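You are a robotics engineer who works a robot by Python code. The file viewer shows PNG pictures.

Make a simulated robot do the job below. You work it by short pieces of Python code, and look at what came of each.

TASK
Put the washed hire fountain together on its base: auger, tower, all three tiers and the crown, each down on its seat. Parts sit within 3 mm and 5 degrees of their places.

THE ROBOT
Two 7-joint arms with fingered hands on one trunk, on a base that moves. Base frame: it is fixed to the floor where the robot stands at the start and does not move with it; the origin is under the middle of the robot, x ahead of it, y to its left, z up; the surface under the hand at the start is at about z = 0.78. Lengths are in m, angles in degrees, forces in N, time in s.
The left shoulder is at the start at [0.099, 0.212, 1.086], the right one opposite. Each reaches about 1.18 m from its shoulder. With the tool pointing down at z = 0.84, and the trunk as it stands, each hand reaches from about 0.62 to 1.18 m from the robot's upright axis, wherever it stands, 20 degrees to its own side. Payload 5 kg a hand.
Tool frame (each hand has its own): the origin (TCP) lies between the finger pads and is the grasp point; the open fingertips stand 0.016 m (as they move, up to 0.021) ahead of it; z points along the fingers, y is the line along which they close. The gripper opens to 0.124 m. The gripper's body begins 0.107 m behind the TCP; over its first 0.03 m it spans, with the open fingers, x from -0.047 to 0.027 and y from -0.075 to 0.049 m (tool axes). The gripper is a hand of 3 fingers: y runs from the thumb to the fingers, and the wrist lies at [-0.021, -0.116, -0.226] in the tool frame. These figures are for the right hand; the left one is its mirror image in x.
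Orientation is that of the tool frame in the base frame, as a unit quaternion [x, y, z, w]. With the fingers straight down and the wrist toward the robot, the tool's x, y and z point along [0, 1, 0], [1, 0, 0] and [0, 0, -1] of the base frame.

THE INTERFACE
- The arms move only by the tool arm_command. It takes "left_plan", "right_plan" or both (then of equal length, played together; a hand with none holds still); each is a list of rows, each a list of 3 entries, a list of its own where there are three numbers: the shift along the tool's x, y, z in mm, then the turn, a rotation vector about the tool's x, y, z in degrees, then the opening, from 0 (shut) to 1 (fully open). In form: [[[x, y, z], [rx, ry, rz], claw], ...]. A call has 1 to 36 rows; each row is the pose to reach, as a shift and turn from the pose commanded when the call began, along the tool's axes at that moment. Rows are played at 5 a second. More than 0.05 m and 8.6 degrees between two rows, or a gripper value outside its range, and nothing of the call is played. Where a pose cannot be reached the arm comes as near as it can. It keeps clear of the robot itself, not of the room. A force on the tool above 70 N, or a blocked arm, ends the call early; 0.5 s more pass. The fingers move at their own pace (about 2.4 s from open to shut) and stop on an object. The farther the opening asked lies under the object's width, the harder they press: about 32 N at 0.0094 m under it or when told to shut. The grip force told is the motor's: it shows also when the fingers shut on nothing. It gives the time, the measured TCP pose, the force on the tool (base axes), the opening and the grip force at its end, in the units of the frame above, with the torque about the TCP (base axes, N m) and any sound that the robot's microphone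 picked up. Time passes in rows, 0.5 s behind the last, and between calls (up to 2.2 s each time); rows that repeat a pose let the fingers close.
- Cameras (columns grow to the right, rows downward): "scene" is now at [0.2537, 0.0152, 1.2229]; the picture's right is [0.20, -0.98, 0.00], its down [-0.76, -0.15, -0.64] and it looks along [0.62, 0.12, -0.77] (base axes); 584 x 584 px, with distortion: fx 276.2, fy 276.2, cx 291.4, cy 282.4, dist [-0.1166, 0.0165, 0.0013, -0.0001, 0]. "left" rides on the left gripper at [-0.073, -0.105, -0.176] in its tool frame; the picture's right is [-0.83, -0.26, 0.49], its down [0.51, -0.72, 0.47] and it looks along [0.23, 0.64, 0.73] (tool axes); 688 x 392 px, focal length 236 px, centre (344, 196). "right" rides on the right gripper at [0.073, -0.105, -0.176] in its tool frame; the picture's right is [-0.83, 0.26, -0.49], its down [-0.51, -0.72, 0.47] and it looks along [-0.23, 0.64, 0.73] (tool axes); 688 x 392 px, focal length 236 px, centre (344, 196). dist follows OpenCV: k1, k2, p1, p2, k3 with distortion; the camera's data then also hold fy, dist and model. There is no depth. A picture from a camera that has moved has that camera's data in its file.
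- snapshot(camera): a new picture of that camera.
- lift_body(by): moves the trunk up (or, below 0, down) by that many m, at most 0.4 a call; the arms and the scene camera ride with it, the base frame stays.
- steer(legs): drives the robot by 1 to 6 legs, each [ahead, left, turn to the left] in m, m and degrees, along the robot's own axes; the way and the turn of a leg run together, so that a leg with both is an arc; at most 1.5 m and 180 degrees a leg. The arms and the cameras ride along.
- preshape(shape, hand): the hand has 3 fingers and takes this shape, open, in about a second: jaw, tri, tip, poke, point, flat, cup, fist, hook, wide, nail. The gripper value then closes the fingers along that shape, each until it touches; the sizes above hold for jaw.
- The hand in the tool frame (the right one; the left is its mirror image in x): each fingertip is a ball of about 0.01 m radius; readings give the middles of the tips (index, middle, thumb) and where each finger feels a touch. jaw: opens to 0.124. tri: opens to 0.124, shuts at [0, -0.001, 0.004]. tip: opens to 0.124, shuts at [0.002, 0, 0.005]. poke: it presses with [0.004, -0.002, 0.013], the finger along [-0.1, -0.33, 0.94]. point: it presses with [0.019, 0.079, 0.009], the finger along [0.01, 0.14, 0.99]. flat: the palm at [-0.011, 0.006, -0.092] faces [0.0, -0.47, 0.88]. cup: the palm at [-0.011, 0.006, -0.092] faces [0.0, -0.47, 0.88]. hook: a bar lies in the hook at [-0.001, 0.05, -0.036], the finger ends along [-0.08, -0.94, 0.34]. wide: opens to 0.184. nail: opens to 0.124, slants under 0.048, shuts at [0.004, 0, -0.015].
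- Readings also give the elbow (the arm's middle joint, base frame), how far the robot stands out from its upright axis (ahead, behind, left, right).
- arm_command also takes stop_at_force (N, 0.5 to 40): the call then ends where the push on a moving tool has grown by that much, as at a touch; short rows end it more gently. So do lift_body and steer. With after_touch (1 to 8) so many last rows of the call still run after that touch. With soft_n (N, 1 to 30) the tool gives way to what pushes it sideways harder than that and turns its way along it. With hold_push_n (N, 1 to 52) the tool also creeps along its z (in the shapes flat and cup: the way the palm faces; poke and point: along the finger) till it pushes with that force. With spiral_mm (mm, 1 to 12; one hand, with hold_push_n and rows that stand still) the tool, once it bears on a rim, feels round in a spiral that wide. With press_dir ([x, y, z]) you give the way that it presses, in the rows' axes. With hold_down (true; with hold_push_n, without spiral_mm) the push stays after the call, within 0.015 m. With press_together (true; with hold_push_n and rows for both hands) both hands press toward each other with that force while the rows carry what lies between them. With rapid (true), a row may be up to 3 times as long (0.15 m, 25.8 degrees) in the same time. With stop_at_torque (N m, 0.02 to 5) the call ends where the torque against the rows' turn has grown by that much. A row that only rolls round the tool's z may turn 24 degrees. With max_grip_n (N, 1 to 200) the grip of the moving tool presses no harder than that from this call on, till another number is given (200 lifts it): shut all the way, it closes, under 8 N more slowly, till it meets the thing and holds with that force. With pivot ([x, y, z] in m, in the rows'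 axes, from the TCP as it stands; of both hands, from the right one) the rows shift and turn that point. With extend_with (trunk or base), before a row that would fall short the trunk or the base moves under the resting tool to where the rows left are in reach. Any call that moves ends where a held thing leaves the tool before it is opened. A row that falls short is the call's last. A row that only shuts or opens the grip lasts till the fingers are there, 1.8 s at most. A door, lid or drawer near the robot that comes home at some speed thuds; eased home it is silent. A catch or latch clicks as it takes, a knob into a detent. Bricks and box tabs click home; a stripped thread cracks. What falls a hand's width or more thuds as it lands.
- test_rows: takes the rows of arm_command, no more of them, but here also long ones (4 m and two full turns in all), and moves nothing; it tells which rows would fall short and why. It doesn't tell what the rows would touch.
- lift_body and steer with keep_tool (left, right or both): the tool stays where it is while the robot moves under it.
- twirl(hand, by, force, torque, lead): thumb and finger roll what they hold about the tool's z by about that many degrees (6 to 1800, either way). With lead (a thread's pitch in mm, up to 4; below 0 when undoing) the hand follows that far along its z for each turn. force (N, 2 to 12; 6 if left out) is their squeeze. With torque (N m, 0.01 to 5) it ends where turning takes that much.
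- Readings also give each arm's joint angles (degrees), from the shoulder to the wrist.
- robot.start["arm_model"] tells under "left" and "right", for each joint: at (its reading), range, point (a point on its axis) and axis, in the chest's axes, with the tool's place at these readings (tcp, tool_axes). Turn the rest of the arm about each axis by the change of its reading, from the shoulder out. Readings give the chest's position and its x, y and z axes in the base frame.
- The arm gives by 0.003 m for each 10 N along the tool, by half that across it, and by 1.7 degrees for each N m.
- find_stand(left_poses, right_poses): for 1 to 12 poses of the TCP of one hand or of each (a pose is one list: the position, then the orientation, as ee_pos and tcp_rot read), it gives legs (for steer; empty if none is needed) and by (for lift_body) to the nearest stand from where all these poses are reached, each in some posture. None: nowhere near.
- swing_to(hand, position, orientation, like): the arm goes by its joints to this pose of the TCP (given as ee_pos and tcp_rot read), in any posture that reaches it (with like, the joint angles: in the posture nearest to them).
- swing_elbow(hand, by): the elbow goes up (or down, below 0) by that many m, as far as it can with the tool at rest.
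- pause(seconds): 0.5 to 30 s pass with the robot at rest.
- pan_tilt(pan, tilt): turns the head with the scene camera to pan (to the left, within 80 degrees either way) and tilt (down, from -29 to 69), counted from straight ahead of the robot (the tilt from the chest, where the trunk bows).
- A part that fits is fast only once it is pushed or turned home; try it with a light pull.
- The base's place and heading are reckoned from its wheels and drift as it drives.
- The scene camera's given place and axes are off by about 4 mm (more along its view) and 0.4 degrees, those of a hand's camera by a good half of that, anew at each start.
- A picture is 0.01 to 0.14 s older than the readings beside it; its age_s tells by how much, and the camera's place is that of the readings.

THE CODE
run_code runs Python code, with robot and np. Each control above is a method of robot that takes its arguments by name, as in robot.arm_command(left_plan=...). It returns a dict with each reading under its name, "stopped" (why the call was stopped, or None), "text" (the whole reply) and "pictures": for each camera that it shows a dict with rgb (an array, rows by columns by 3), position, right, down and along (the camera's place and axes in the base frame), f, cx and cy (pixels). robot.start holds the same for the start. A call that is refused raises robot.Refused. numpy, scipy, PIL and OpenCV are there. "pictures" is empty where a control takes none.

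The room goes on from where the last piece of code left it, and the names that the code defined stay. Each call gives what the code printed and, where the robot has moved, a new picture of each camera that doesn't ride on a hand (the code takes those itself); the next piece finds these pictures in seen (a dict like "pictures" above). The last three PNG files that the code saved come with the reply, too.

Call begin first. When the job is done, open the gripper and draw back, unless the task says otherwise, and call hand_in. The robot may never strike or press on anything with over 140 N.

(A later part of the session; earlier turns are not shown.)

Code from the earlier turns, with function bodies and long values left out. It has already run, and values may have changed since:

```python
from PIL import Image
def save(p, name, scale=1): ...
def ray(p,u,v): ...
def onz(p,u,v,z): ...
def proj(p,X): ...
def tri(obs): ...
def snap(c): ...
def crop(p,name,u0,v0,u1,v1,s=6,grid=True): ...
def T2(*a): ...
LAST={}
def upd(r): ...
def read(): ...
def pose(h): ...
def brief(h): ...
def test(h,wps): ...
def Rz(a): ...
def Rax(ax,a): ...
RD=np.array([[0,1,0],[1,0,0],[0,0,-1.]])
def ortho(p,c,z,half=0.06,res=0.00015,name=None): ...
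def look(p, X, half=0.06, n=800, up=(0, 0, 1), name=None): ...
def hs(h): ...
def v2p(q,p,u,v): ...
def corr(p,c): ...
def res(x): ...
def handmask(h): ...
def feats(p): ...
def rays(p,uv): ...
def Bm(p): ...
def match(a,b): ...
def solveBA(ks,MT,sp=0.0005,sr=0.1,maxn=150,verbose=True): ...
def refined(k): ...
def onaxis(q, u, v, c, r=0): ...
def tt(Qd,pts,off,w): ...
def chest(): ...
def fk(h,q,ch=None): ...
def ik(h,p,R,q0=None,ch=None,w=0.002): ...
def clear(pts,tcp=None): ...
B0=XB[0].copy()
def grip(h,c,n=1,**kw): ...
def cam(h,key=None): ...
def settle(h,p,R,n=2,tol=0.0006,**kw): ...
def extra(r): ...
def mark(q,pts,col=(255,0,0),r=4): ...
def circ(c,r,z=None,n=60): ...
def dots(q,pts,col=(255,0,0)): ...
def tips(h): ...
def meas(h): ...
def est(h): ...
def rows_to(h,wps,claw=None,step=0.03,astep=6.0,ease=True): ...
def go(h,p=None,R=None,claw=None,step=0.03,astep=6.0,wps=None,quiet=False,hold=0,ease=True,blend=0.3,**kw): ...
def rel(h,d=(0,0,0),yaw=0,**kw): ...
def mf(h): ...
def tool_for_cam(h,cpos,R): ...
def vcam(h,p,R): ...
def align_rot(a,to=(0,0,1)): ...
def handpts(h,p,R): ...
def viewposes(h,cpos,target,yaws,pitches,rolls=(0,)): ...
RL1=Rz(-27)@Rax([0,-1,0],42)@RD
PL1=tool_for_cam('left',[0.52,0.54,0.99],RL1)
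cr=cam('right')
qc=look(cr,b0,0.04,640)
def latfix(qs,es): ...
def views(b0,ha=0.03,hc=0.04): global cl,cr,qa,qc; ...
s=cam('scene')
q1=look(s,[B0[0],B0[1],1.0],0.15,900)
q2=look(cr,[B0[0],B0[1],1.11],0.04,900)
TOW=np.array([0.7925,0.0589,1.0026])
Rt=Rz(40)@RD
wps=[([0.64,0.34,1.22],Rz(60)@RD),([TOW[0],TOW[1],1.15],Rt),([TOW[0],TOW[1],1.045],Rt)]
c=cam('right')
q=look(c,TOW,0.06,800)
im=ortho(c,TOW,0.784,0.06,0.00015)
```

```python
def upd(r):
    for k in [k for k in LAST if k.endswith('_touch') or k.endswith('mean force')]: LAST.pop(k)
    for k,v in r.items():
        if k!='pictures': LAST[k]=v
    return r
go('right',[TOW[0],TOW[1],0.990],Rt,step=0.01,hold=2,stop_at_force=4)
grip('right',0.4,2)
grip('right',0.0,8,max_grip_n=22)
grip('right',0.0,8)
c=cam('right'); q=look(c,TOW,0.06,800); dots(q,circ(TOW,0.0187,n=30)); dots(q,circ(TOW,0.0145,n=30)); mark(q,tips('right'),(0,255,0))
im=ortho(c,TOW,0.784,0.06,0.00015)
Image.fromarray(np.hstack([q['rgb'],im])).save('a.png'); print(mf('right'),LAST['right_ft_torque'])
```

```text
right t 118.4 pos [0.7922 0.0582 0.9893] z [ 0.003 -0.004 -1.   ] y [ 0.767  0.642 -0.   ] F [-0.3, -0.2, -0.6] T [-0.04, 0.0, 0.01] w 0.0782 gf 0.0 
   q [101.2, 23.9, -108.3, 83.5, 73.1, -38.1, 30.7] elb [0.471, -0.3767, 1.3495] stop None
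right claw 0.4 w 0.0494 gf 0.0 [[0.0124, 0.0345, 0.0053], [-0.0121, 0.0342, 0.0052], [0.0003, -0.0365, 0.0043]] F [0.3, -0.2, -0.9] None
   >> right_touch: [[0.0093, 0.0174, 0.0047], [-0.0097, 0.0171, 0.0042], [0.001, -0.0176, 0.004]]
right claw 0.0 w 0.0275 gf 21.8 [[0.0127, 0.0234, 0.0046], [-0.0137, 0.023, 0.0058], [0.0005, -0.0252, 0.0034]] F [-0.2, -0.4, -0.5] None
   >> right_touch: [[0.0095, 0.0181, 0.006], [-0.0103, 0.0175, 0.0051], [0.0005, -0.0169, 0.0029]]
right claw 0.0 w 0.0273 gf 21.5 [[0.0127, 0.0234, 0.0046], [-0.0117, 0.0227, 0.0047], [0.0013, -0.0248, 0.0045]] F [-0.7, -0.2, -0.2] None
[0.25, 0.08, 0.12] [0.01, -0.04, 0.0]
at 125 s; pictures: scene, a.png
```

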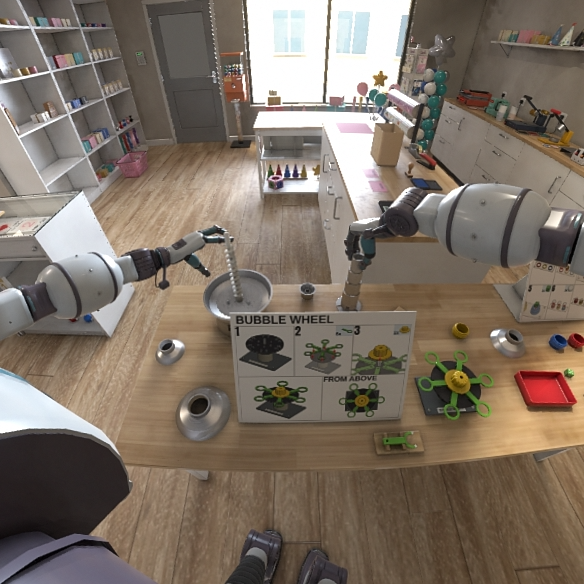

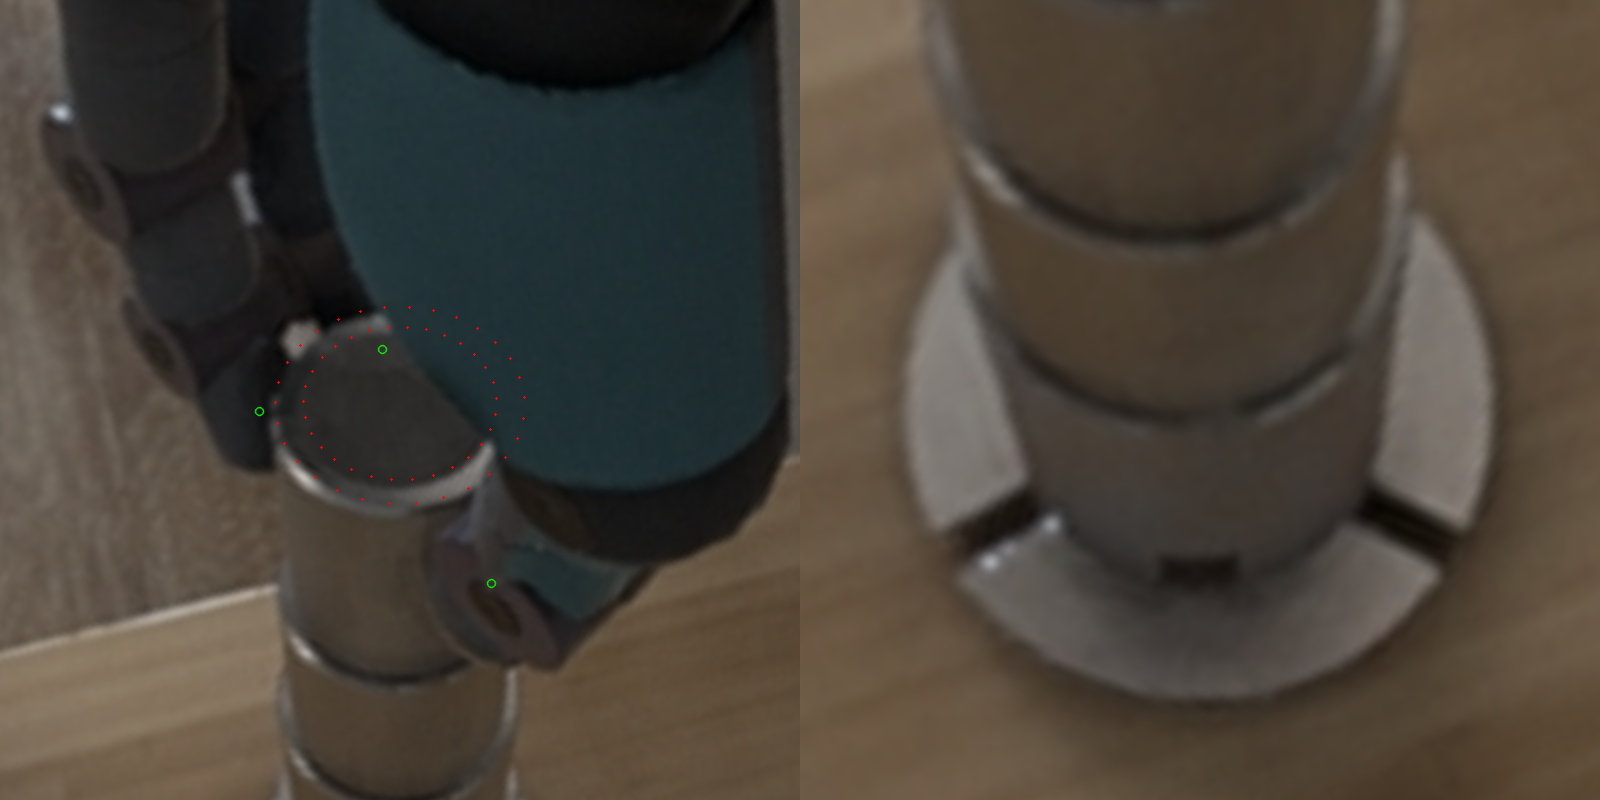

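```python
rel('right',[0,0,0.02],step=0.004,hold=4); print(mf('right'))
c=cam('right'); tp,tR=meas('right'); im1=ortho(c,tp,tp[2]-0.206,0.06,0.00015)
rel('right',[0,0,0.2],step=0.02,hold=4); print(mf('right'))
c=cam('right'); tp,tR=meas('right'); im2=ortho(c,tp,tp[2]-0.206,0.06,0.00015)
Image.fromarray(np.hstack([im1,im2])).save('a.png')
```

```text
right t 126.8 pos [0.7925 0.0563 1.0083] z [ 0.003 -0.004 -1.   ] y [ 0.767  0.642 -0.   ] F [-0.8, 0.3, -3.1] T [-0.03, 0.0, 0.02] w 0.0274 gf 22.2 
   q [102.4, 24.2, -108.0, 84.1, 74.5, -39.0, 30.2] elb [0.4697, -0.3784, 1.3647] stop None
   >> right_touch: [[0.0095, 0.0183, 0.0044], [-0.01, 0.0169, 0.0054], [0.0014, -0.0165, 0.0026]]
[0.08, -0.03, -3.6]
right t 130.1 pos [0.793  0.0594 1.2101] z [ 0.003 -0.004 -1.   ] y [ 0.767  0.642 -0.   ] F [-0.8, -0.7, -3.3] T [0.0, 0.01, 0.01] w 0.0274 gf 21.4 
   q [114.6, 25.7, -101.4, 85.5, 88.4, -51.1, 23.6] elb [0.4538, -0.3859, 1.4609] stop None
   >> right_touch: [[0.0095, 0.018, 0.0053], [-0.0097, 0.0174, 0.0043], [0.0002, -0.0171, 0.0024]]
[0.24, 0.08, -3.37]
at 130 s; pictures: scene, a.png
```

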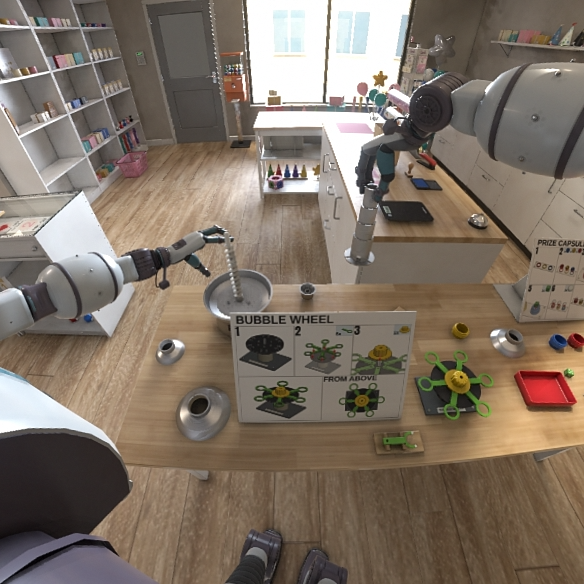

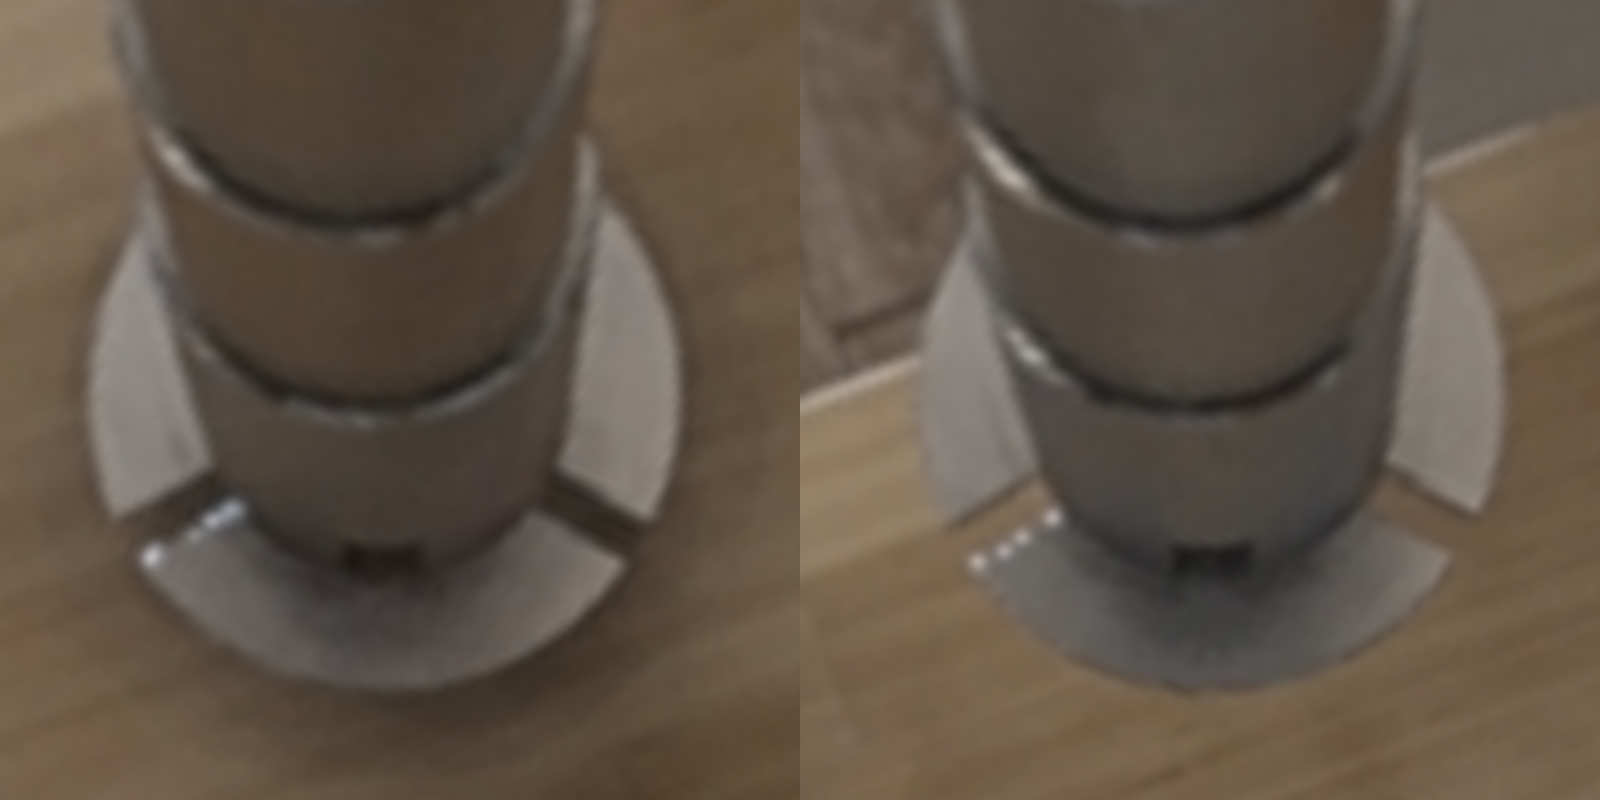

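```python
AX=np.array([0.6176,0.3824])
viewposes('left',[0.52,0.54,1.08],[[*AX,1.08],[*AX,1.19]],[-30,-20,-10],[70,80,90])
print(test('right',[([0.78,0.1,1.39],Rz(45)@RD),([*AX,1.39],Rz(58.5)@RD),([*AX,1.08],Rz(58.5)@RD)]))
```

```text
-30 70 0 p [0.73  0.502 1.118] uv [[592.0, 173.0], [469.0, 47.0]] axisd 0.159 minz 1.05 e 0.0 elb [0.09 0.64 1.16] [0.464 0.358 0.34 ]
-30 80 0 p [0.722 0.507 1.153] uv [[640.0, 218.0], [492.0, 91.0]] axisd 0.157 minz 1.078 e 0.0 elb [0.08 0.63 1.13] [0.455 0.354 0.342]
every row is in reach
right fingertips at the last pose, as now bent (base frame): [[0.618, 0.408, 1.075], [0.641, 0.395, 1.075], [0.604, 0.36, 1.077]]
at 130 s; pictures: scene
```

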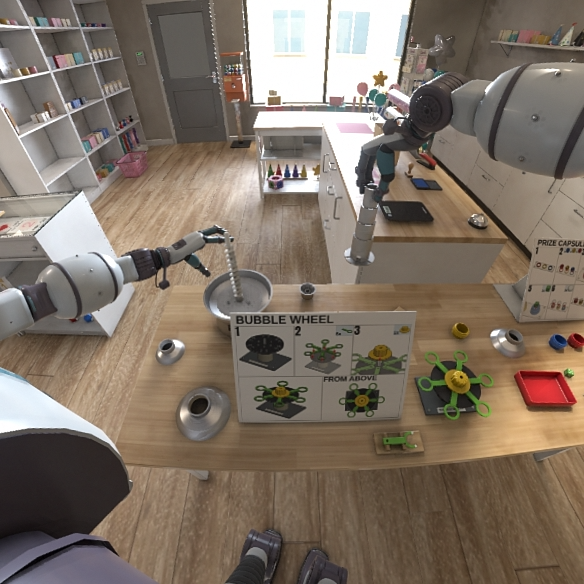

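```python
RL2=Rz(-30)@Rax([0,-1,0],75)@RD; PL2=tool_for_cam('left',[0.52,0.54,1.07],RL2)
go('left',PL2,RL2,hold=1)
go('right',wps=[([0.78,0.1,1.385],Rz(45)@RD),([*AX,1.385],Rz(58.5)@RD)],step=0.02,hold=3)
cl=cam('left'); cr=cam('right'); s=cam('scene')
qa=look(cl,[*AX,1.15],0.06,900); qb=look(s,[*AX,1.24],0.18,900)
Image.fromarray(np.hstack([qa['rgb'],qb['rgb']])).save('a.png'); save(cl,'b.png',2)
```

```text
left t 132.4 pos [0.7266 0.5019 1.1262] z [ 0.84  -0.475 -0.26 ] y [ 0.225 -0.13   0.966] F [0.2, -0.9, 0.6] T [0.02, 0.0, 0.0] w 0.1237 gf 0.0 
   q [18.8, 63.2, -15.1, 85.9, 22.8, 39.3, 44.4] elb [0.0837, 0.6325, 1.1469] stop None
   >> right_touch: [[0.0089, 0.0176, 0.0054], [-0.0093, 0.0168, 0.0054], [0.0009, -0.0168, 0.003]]
right t 139.4 pos [0.6194 0.3826 1.3844] z [-0.004 -0.001 -1.   ] y [ 0.524  0.852 -0.003] F [0.7, -0.1, -3.2] T [0.0, 0.01, 0.02] w 0.0275 gf 22.3 
   q [124.9, -3.2, -90.6, 73.8, 100.5, -60.1, 22.6] elb [0.4553, -0.1483, 1.56] stop None
   >> right_touch: [[0.0081, 0.0182, 0.0052], [-0.0096, 0.0168, 0.0046], [0.002, -0.0167, 0.0034]]
at 139 s; pictures: scene, a.png, b.png
```

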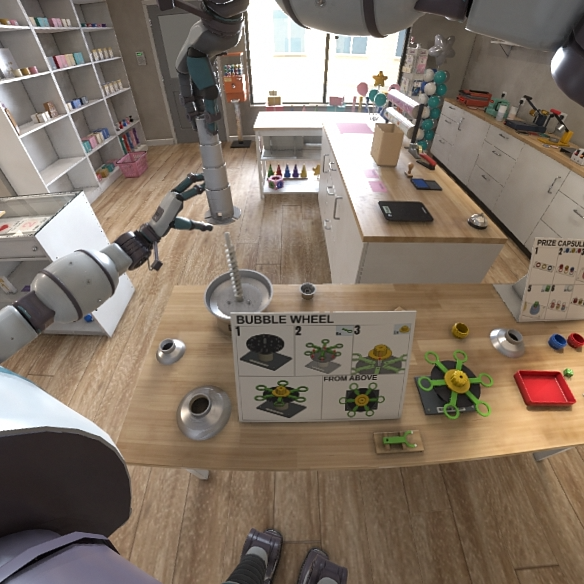

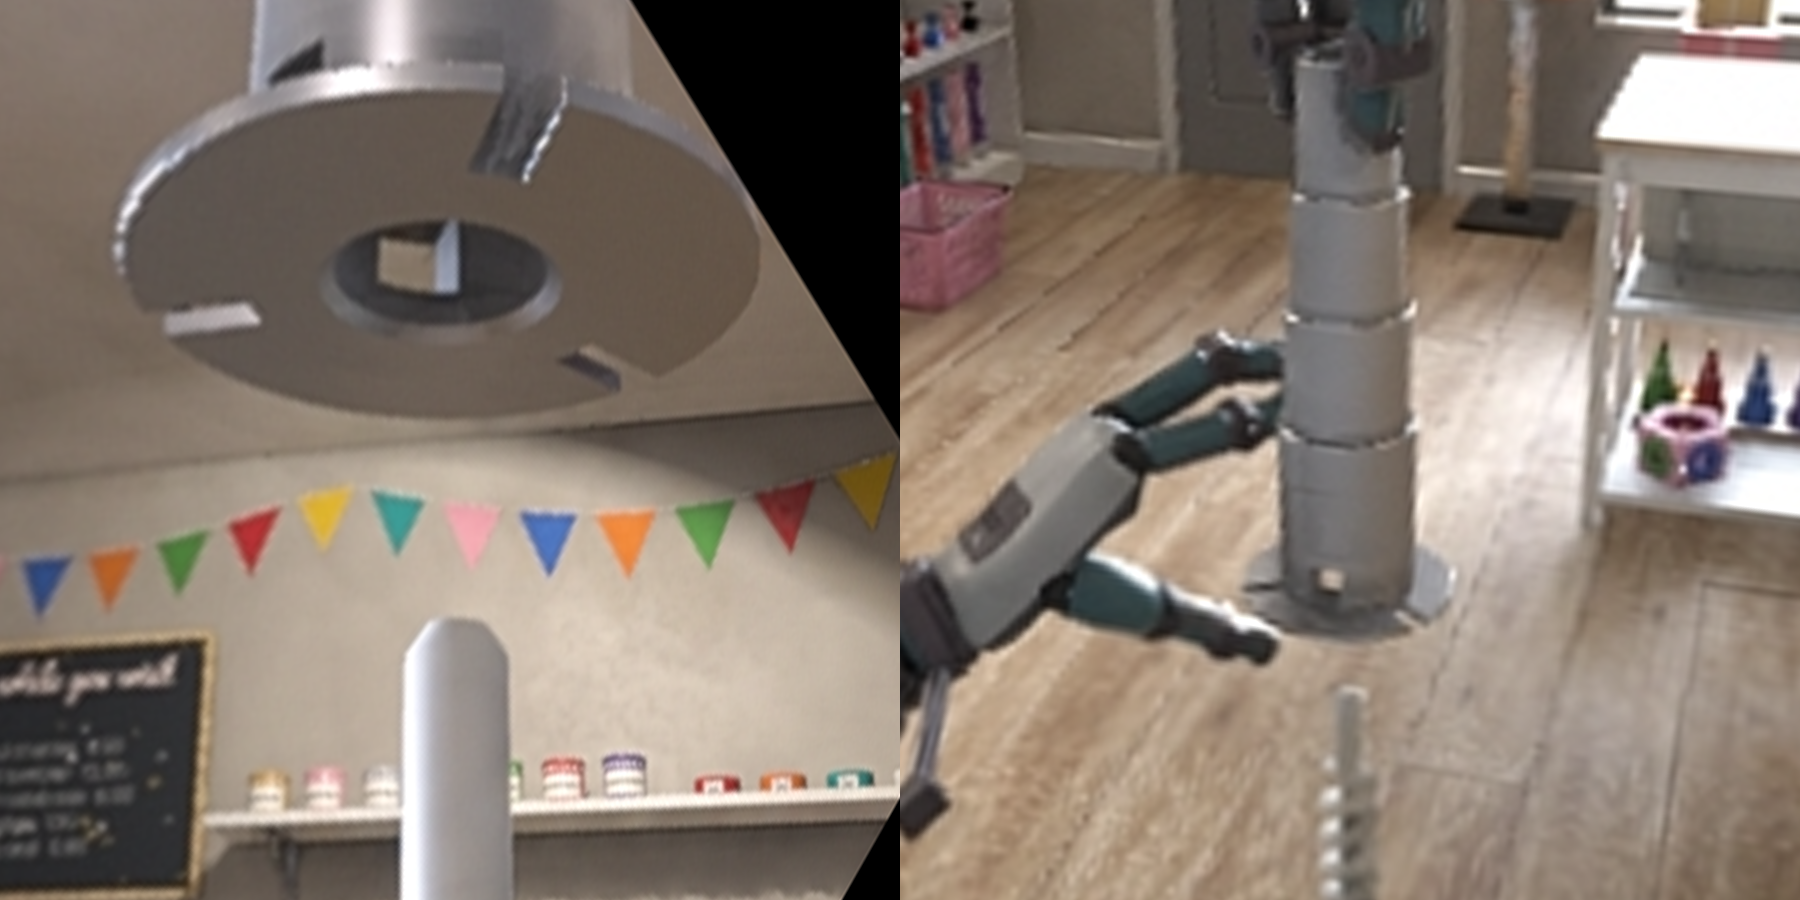

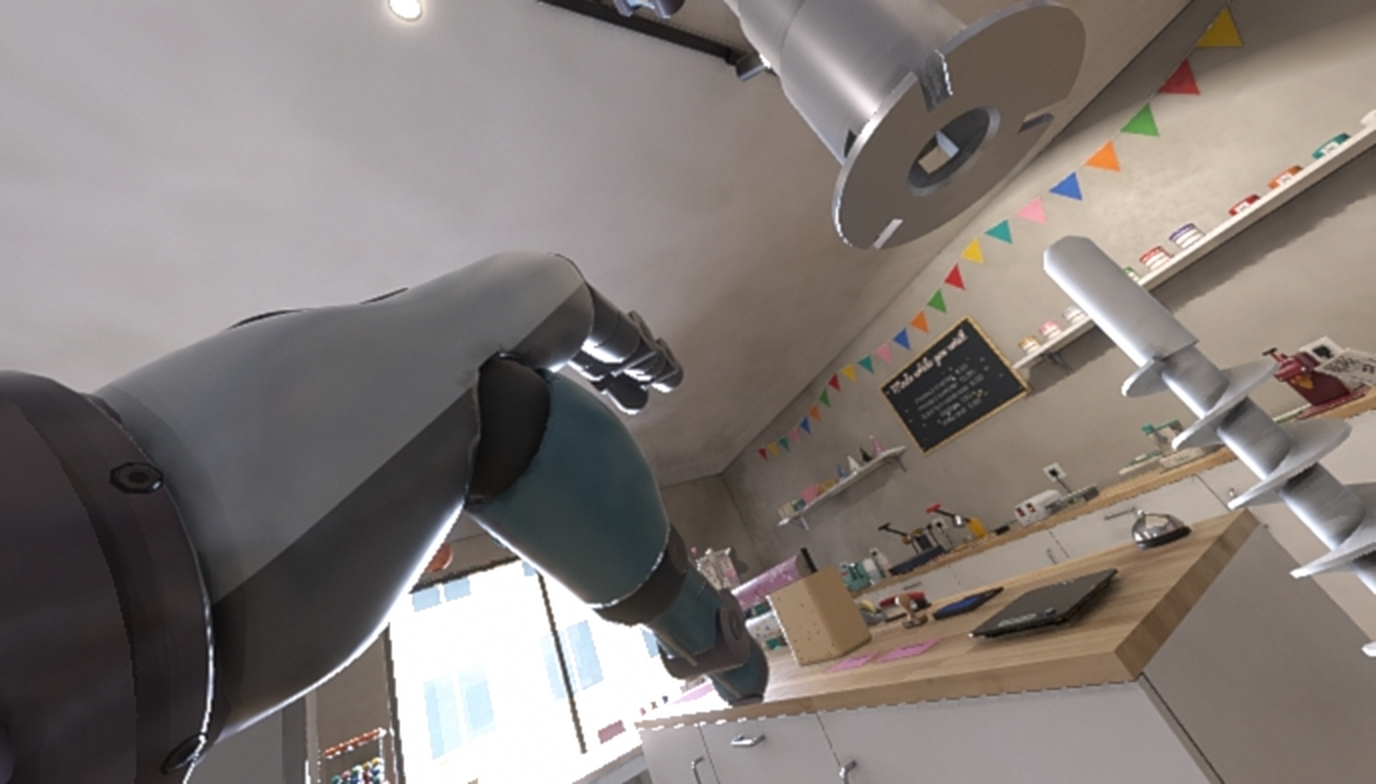

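```python
t=tri([(qa,442,277),(qb,449,590)]); print(t); m=t[0]
print('auger top',tri([(qa,457,626),(qb,451,692)]))
for zz in (1.175,m[2]):
    cen=onz(qa,442,277,zz)
    sl=[(onz(qa,*a,zz)+onz(qa,*b_,zz))/2 for a,b_ in [((497,93),(566,99)),((163,312),(170,337)),((621,389),(655,376))]]
    print(cen,np.mean(sl,0),[(round(np.hypot(*(x-np.mean(sl,0))[:2]),4),round(np.degrees(np.arctan2(*(x-np.mean(sl,0))[1::-1])),1)) for x in sl])
print(meas('right')[0])
```

```text
(array([0.6179, 0.3835, 1.1755]), [0.0005742690438636413, 0.0005742690438634043])
auger top (array([0.6171, 0.3815, 1.1257]), [7.815841150149593e-05, 7.815841150115541e-05])
[0.6171 0.3852 1.175 ] [0.618  0.3833 1.175 ] [(np.float64(0.0437), np.float64(136.7)), (np.float64(0.0424), np.float64(17.3)), (np.float64(0.0435), np.float64(-101.6))]
[0.6176 0.3845 1.1755] [0.6185 0.3826 1.1755] [(np.float64(0.0439), np.float64(136.7)), (np.float64(0.0426), np.float64(17.3)), (np.float64(0.0437), np.float64(-101.6))]
[0.6194 0.3826 1.3844]
at 139 s; pictures: none, as the robot has not moved
```

```python
rel('right',[-0.001,-0.002,-0.03],yaw=2,step=0.01,hold=1)
rel('right',[0,0,-0.052],step=0.005,hold=3,stop_at_force=2.5); print(mf('right'))
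cl=cam('left'); s=cam('scene')
qa=look(cl,[*AX,1.08],0.06,900); qb=look(s,[*AX,1.08],0.10,900)
Image.fromarray(np.hstack([qa['rgb'],qb['rgb']])).save('a.png')
```

```text
right t 141.0 pos [0.6178 0.3798 1.355 ] z [-0.001 -0.002 -1.   ] y [ 0.489  0.872 -0.002] F [-0.4, 0.1, -3.3] T [-0.02, 0.0, 0.01] w 0.0274 gf 21.9 
   q [122.5, -2.4, -91.0, 75.9, 99.0, -58.6, 21.3] elb [0.4618, -0.1555, 1.5408] stop None
   >> right_touch: [[0.0075, 0.0181, 0.0046], [-0.0099, 0.0171, 0.0046], [0.0003, -0.0167, 0.0028]]
right t 144.4 pos [0.6171 0.3818 1.3026] z [-0.002 -0.001 -1.   ] y [ 0.489  0.872 -0.002] F [-0.4, -0.1, -3.3] T [-0.03, -0.01, 0.0] w 0.027 gf 21.6 
   q [118.9, -1.9, -91.7, 78.9, 93.8, -56.9, 24.1] elb [0.4729, -0.1596, 1.5057] stop None
   >> right_touch: [[0.0075, 0.0178, 0.005], [-0.0107, 0.0167, 0.0049], [-0.0002, -0.0171, 0.004]]
[0.02, 0.0, -3.28]
at 144 s; pictures: scene, a.png
```

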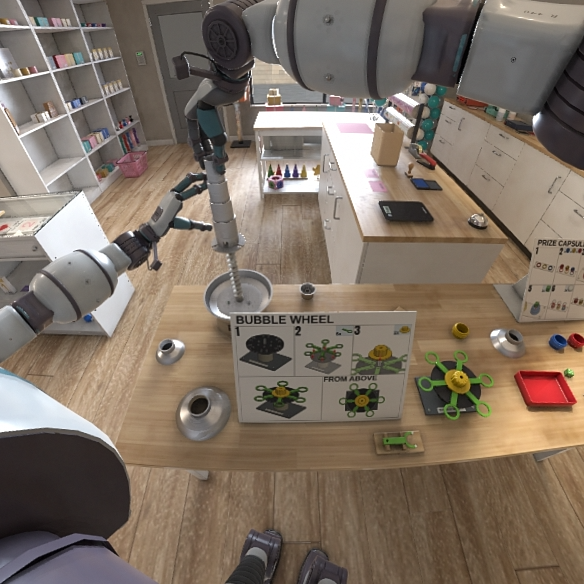

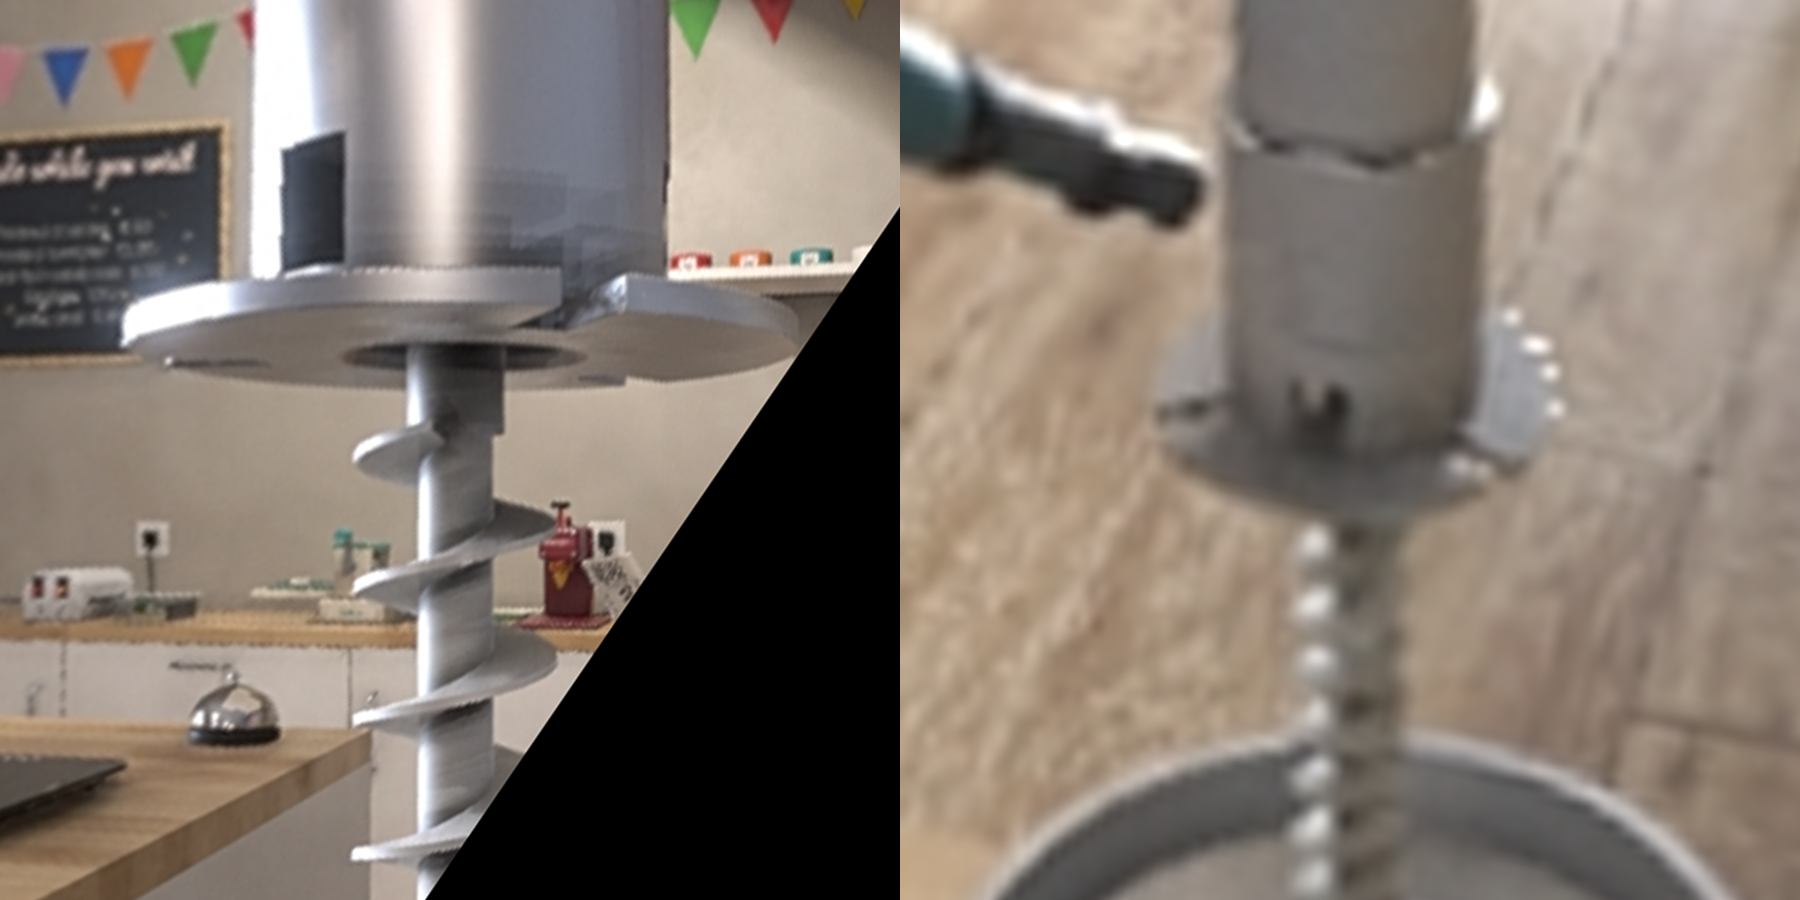

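```python
r=rel('right',[0,0,-0.06],step=0.003,hold=2,stop_at_force=2.5); print(mf('right'))
if r['stopped'] is None:
    go('left',PL1,RL1,hold=1)
    r=rel('right',[0,0,-0.125],step=0.005,hold=3,stop_at_force=2.5); print(mf('right'))
views([*AX,0.89],0.06,0.06)
```

```text
right t 149.4 pos [0.6176 0.3801 1.2433] z [-0.001 -0.004 -1.   ] y [ 0.491  0.871 -0.004] F [0.7, -0.9, -2.8] T [-0.03, -0.02, 0.01] w 0.027 gf 21.8 
   q [115.1, -1.5, -94.1, 81.2, 89.0, -53.9, 26.7] elb [0.4829, -0.1627, 1.4762] stop None
   >> right_touch: [[0.0079, 0.0188, 0.005], [-0.0094, 0.0172, 0.0052], [0.0007, -0.0168, 0.003]]
[-0.07, -0.18, -3.22]
left t 151.7 pos [0.7264 0.5146 0.9295] z [ 0.599 -0.306 -0.74 ] y [ 0.66  -0.334  0.673] F [0.3, -0.3, 0.5] T [-0.01, -0.02, -0.04] w 0.1237 gf 0.0 
   q [32.2, 68.5, -42.0, 80.9, 6.3, 22.8, 59.8] elb [0.1177, 0.6468, 1.1891] stop None
   >> right_touch: [[0.008, 0.0183, 0.0043], [-0.0105, 0.0168, 0.0051], [0.0008, -0.0173, 0.003]]
right t 157.8 pos [0.6185 0.3802 1.118 ] z [-0.002 -0.001 -1.   ] y [ 0.49   0.872 -0.002] F [0.6, -0.1, -3.1] T [-0.02, 0.01, 0.0] w 0.027 gf 21.8 
   q [105.7, -1.6, -97.9, 82.7, 77.8, -49.5, 30.6] elb [0.4942, -0.1601, 1.3974] stop None
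   >> right_touch: [[0.0098, 0.0187, 0.005], [-0.0094, 0.0167, 0.0045], [0.0005, -0.0169, 0.0035]]
[-0.25, 0.26, -3.06]
at 158 s; pictures: scene, a.png
```

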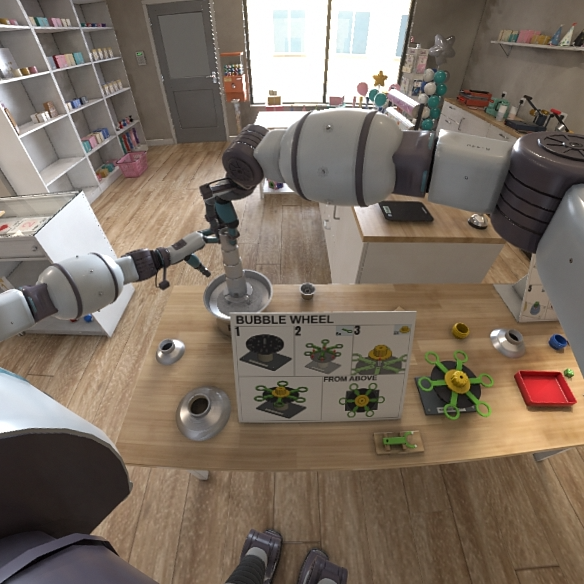

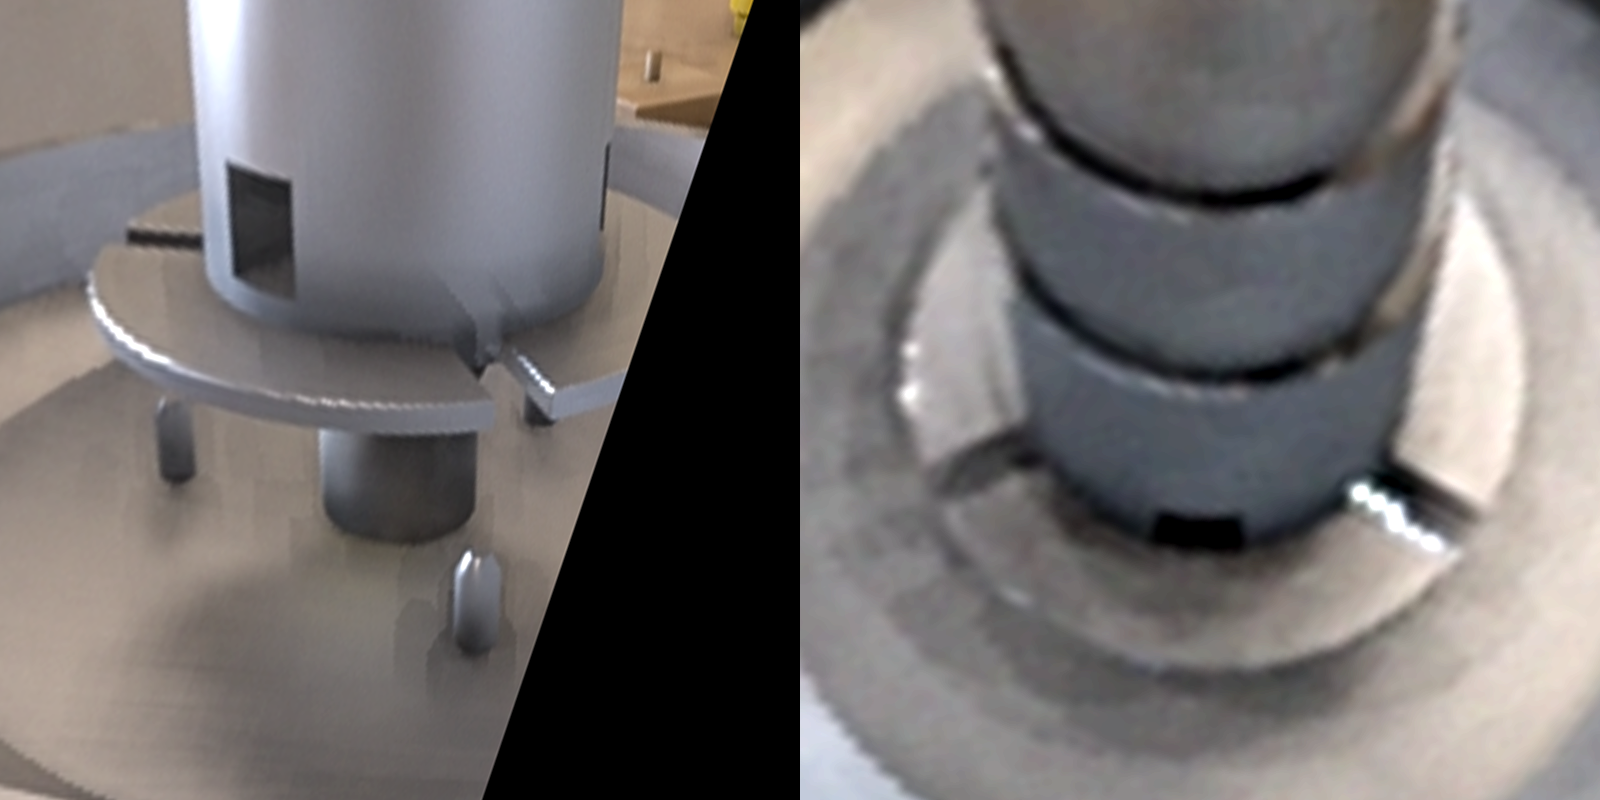

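```python
zf=meas('right')[0][2]-0.209+0.004
so=(onz(qa,493,402,zf)+onz(qa,553,390,zf))/2; st=onz(qa,477,557,0.8855); hubc=onz(qa,399,497,0.872)
print(zf,so,st,hubc, np.degrees(np.arctan2(*(so[:2]-AX)[::-1])),np.degrees(np.arctan2(*(st[:2]-AX)[::-1])),np.linalg.norm(so[:2]-AX))
rel('right',latfix([qa,qc],[-0.0009,0])+[0,0,-0.020],yaw=-2,step=0.003,hold=3,stop_at_force=2.5); print(mf('right'))
views([*AX,0.885],0.06,0.06)
```

```text
0.9130000000000001 [0.5832 0.4102 0.913 ] [0.5906 0.4064 0.8855] [0.6185 0.3813 0.872 ] 141.08399634992705 138.33958135026597 0.0442744419069238
right t 160.4 pos [0.6191 0.3803 1.098 ] z [ 0.004 -0.001 -1.   ] y [0.524 0.852 0.001] F [0.7, -0.7, -2.2] T [-0.03, 0.03, 0.0] w 0.027 gf 21.7 
   q [102.8, -1.7, -96.7, 82.9, 72.7, -51.1, 33.7] elb [0.4974, -0.1615, 1.3736] stop None
   >> right_touch: [[0.0093, 0.0182, 0.0046], [-0.0093, 0.0165, 0.0049], [0.0006, -0.0173, 0.0038]]
[0.09, 0.09, -3.28]
at 160 s; pictures: scene, a.png
```

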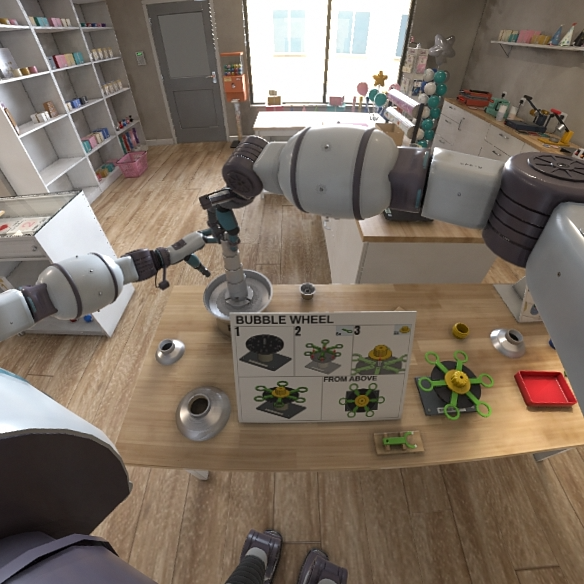

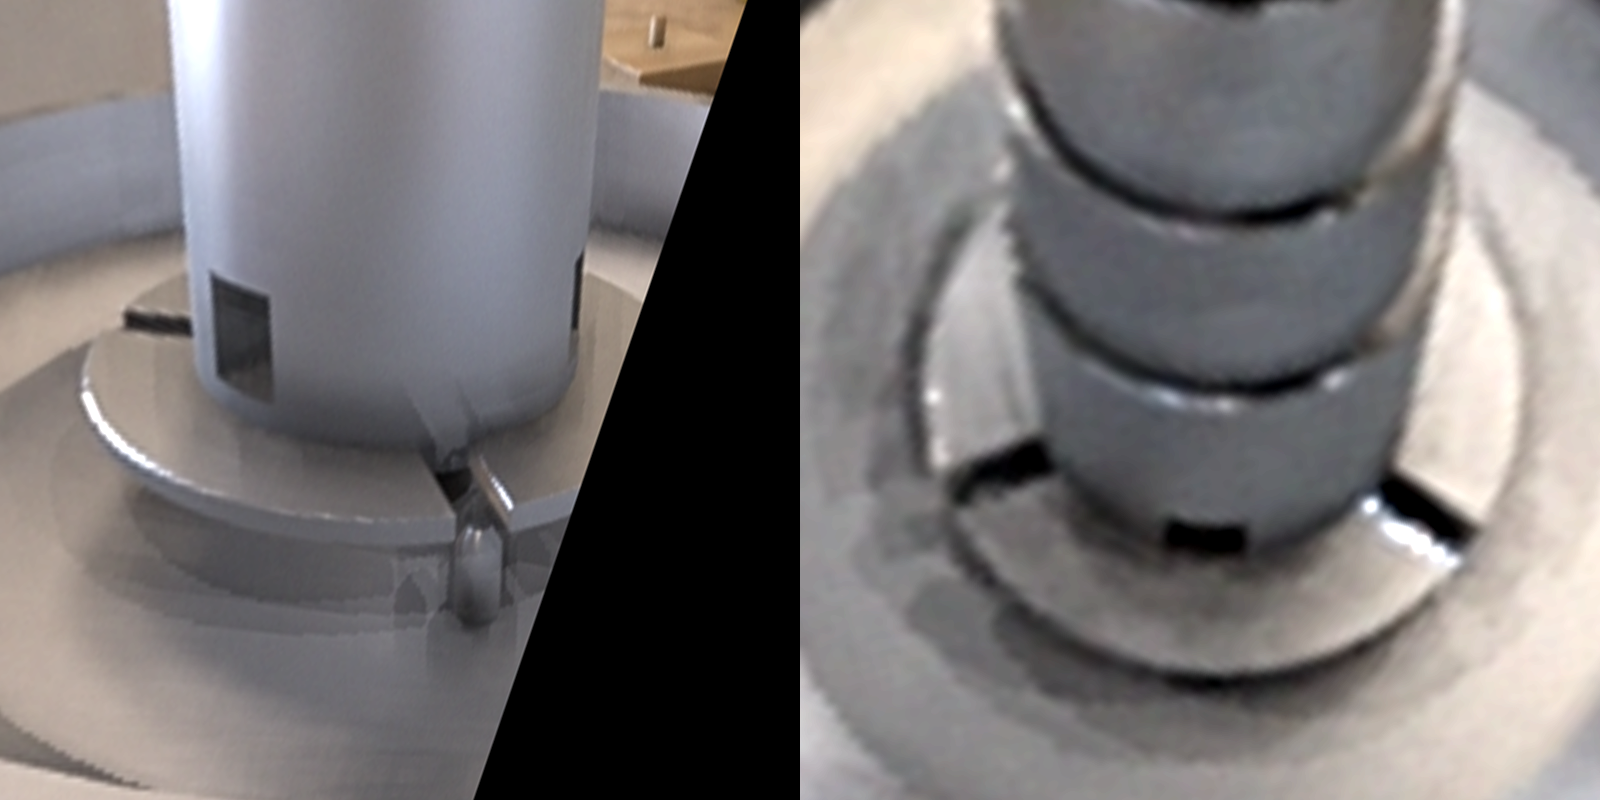

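```python
rel('right',latfix([qa,qc],[0.0015,-0.0006])+[0,0,-0.001],hold=2)
r=rel('right',[0,0,-0.020],step=0.001,ease=False,hold=2,stop_at_force=5)
read(); print(mf('right'),meas('right')[0])
views([*AX,0.885],0.06,0.06)
```

```text
right t 161.1 pos [0.617  0.3811 1.0975] z [ 0.004 -0.001 -1.   ] y [0.524 0.852 0.001] F [-0.2, -0.3, -2.8] T [-0.03, 0.01, 0.0] w 0.027 gf 21.8 
   q [102.7, -1.7, -96.8, 83.2, 72.4, -51.1, 34.1] elb [0.4955, -0.1612, 1.3707] stop None
   >> right_touch: [[0.0085, 0.0182, 0.0048], [-0.0094, 0.0172, 0.0043], [0.0007, -0.0162, 0.0041]]
right t 165.5 pos [0.6163 0.3794 1.0814] z [ 0.002 -0.001 -1.   ] y [0.52  0.854 0.001] F [-0.6, 0.4, -1.0] T [-0.02, 0.0, 0.01] w 0.027 gf 21.8 
   q [101.5, -1.7, -97.2, 83.0, 71.1, -50.6, 34.2] elb [0.4939, -0.1607, 1.364] stop stopped in row 19 (right hand): the force on the tool changed by as much as was asked; the commanded pose now lies on the row's line, as far along as the tool got
   >> right_touch: [[0.0091, 0.0176, 0.0047], [-0.0094, 0.0174, 0.0048], [0.0008, -0.0172, 0.0038]]
   >> stopped in row 19 (right hand): the force on the tool changed by as much as was asked; the commanded pose now lies on the row's line, as far along as the tool got
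[0.61, 0.47, -1.85] [0.6163 0.3794 1.0815]
at 166 s; pictures: scene, a.png
```

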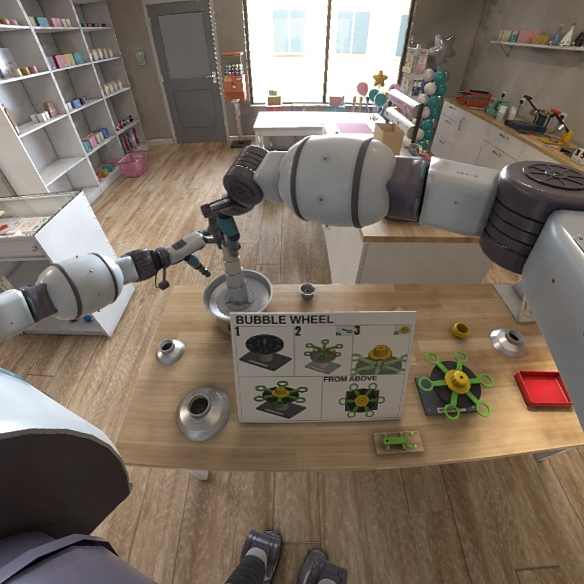

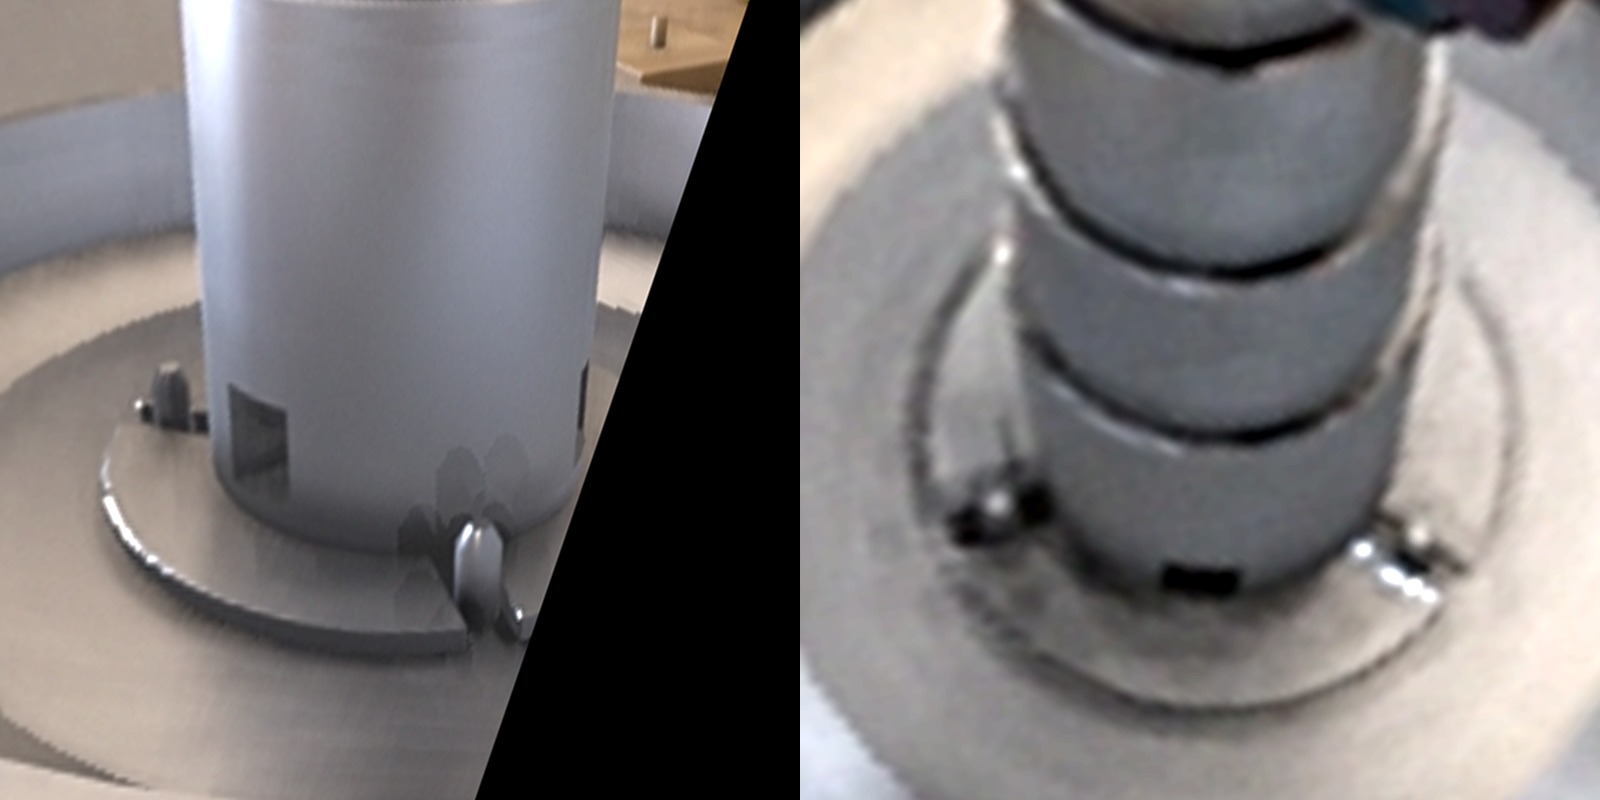

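```python
rel('right',[0,0,-0.001],hold=3); print(mf('right'))
grip('right',0.4,2); grip('right',0.65,2)
rel('right',[0,0,0.10],step=0.012,hold=2)
views([*AX,0.885],0.06,0.06)
s=cam('scene')
q1=look(s,[*AX,1.0],0.15,900); q2=look(cr,[*AX,1.10],0.04,900)
dots(q2,circ(AX,0.0187,1.0946)); dots(q1,[[*AX,z] for z in np.arange(0.873,1.13,0.0105)])
Image.fromarray(np.hstack([q1['rgb'][:,250:650],q2['rgb']])).save('b.png')
```

```text
right t 166.9 pos [0.6159 0.3798 1.0817] z [ 0.002 -0.001 -1.   ] y [0.518 0.855 0.001] F [1.1, 0.0, -0.6] T [0.07, -0.06, 0.03] w 0.027 gf 21.6 
   q [101.5, -1.6, -97.2, 83.2, 71.0, -50.6, 34.4] elb [0.4958, -0.1616, 1.3628] stop None
   >> right_touch: [[0.009, 0.0188, 0.0054], [-0.0093, 0.0177, 0.0044], [0.0008, -0.0172, 0.0041]]
[0.31, 0.21, -0.12]
right claw 0.4 w 0.0509 gf 0.0 [[0.0124, 0.0353, 0.005], [-0.0119, 0.0351, 0.0034], [-0.0001, -0.0358, 0.0047]] F [0.2, 0.0, 0.8] None
right claw 0.65 w 0.0802 gf 0.1 [[0.013, 0.0501, 0.0054], [-0.0124, 0.0491, 0.0037], [0.0005, -0.0512, 0.0035]] F [0.3, -0.2, 0.1] None
right t 172.4 pos [0.6158 0.3798 1.1806] z [ 0.003 -0.003 -1.   ] y [ 0.522  0.853 -0.001] F [-0.9, 0.0, -0.2] T [0.02, 0.02, 0.03] w 0.0803 gf 0.0 
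   q [107.4, -1.3, -92.0, 83.3, 77.8, -55.9, 31.7] elb [0.4965, -0.1666, 1.412] stop None
at 172 s; pictures: scene, a.png, b.png
```

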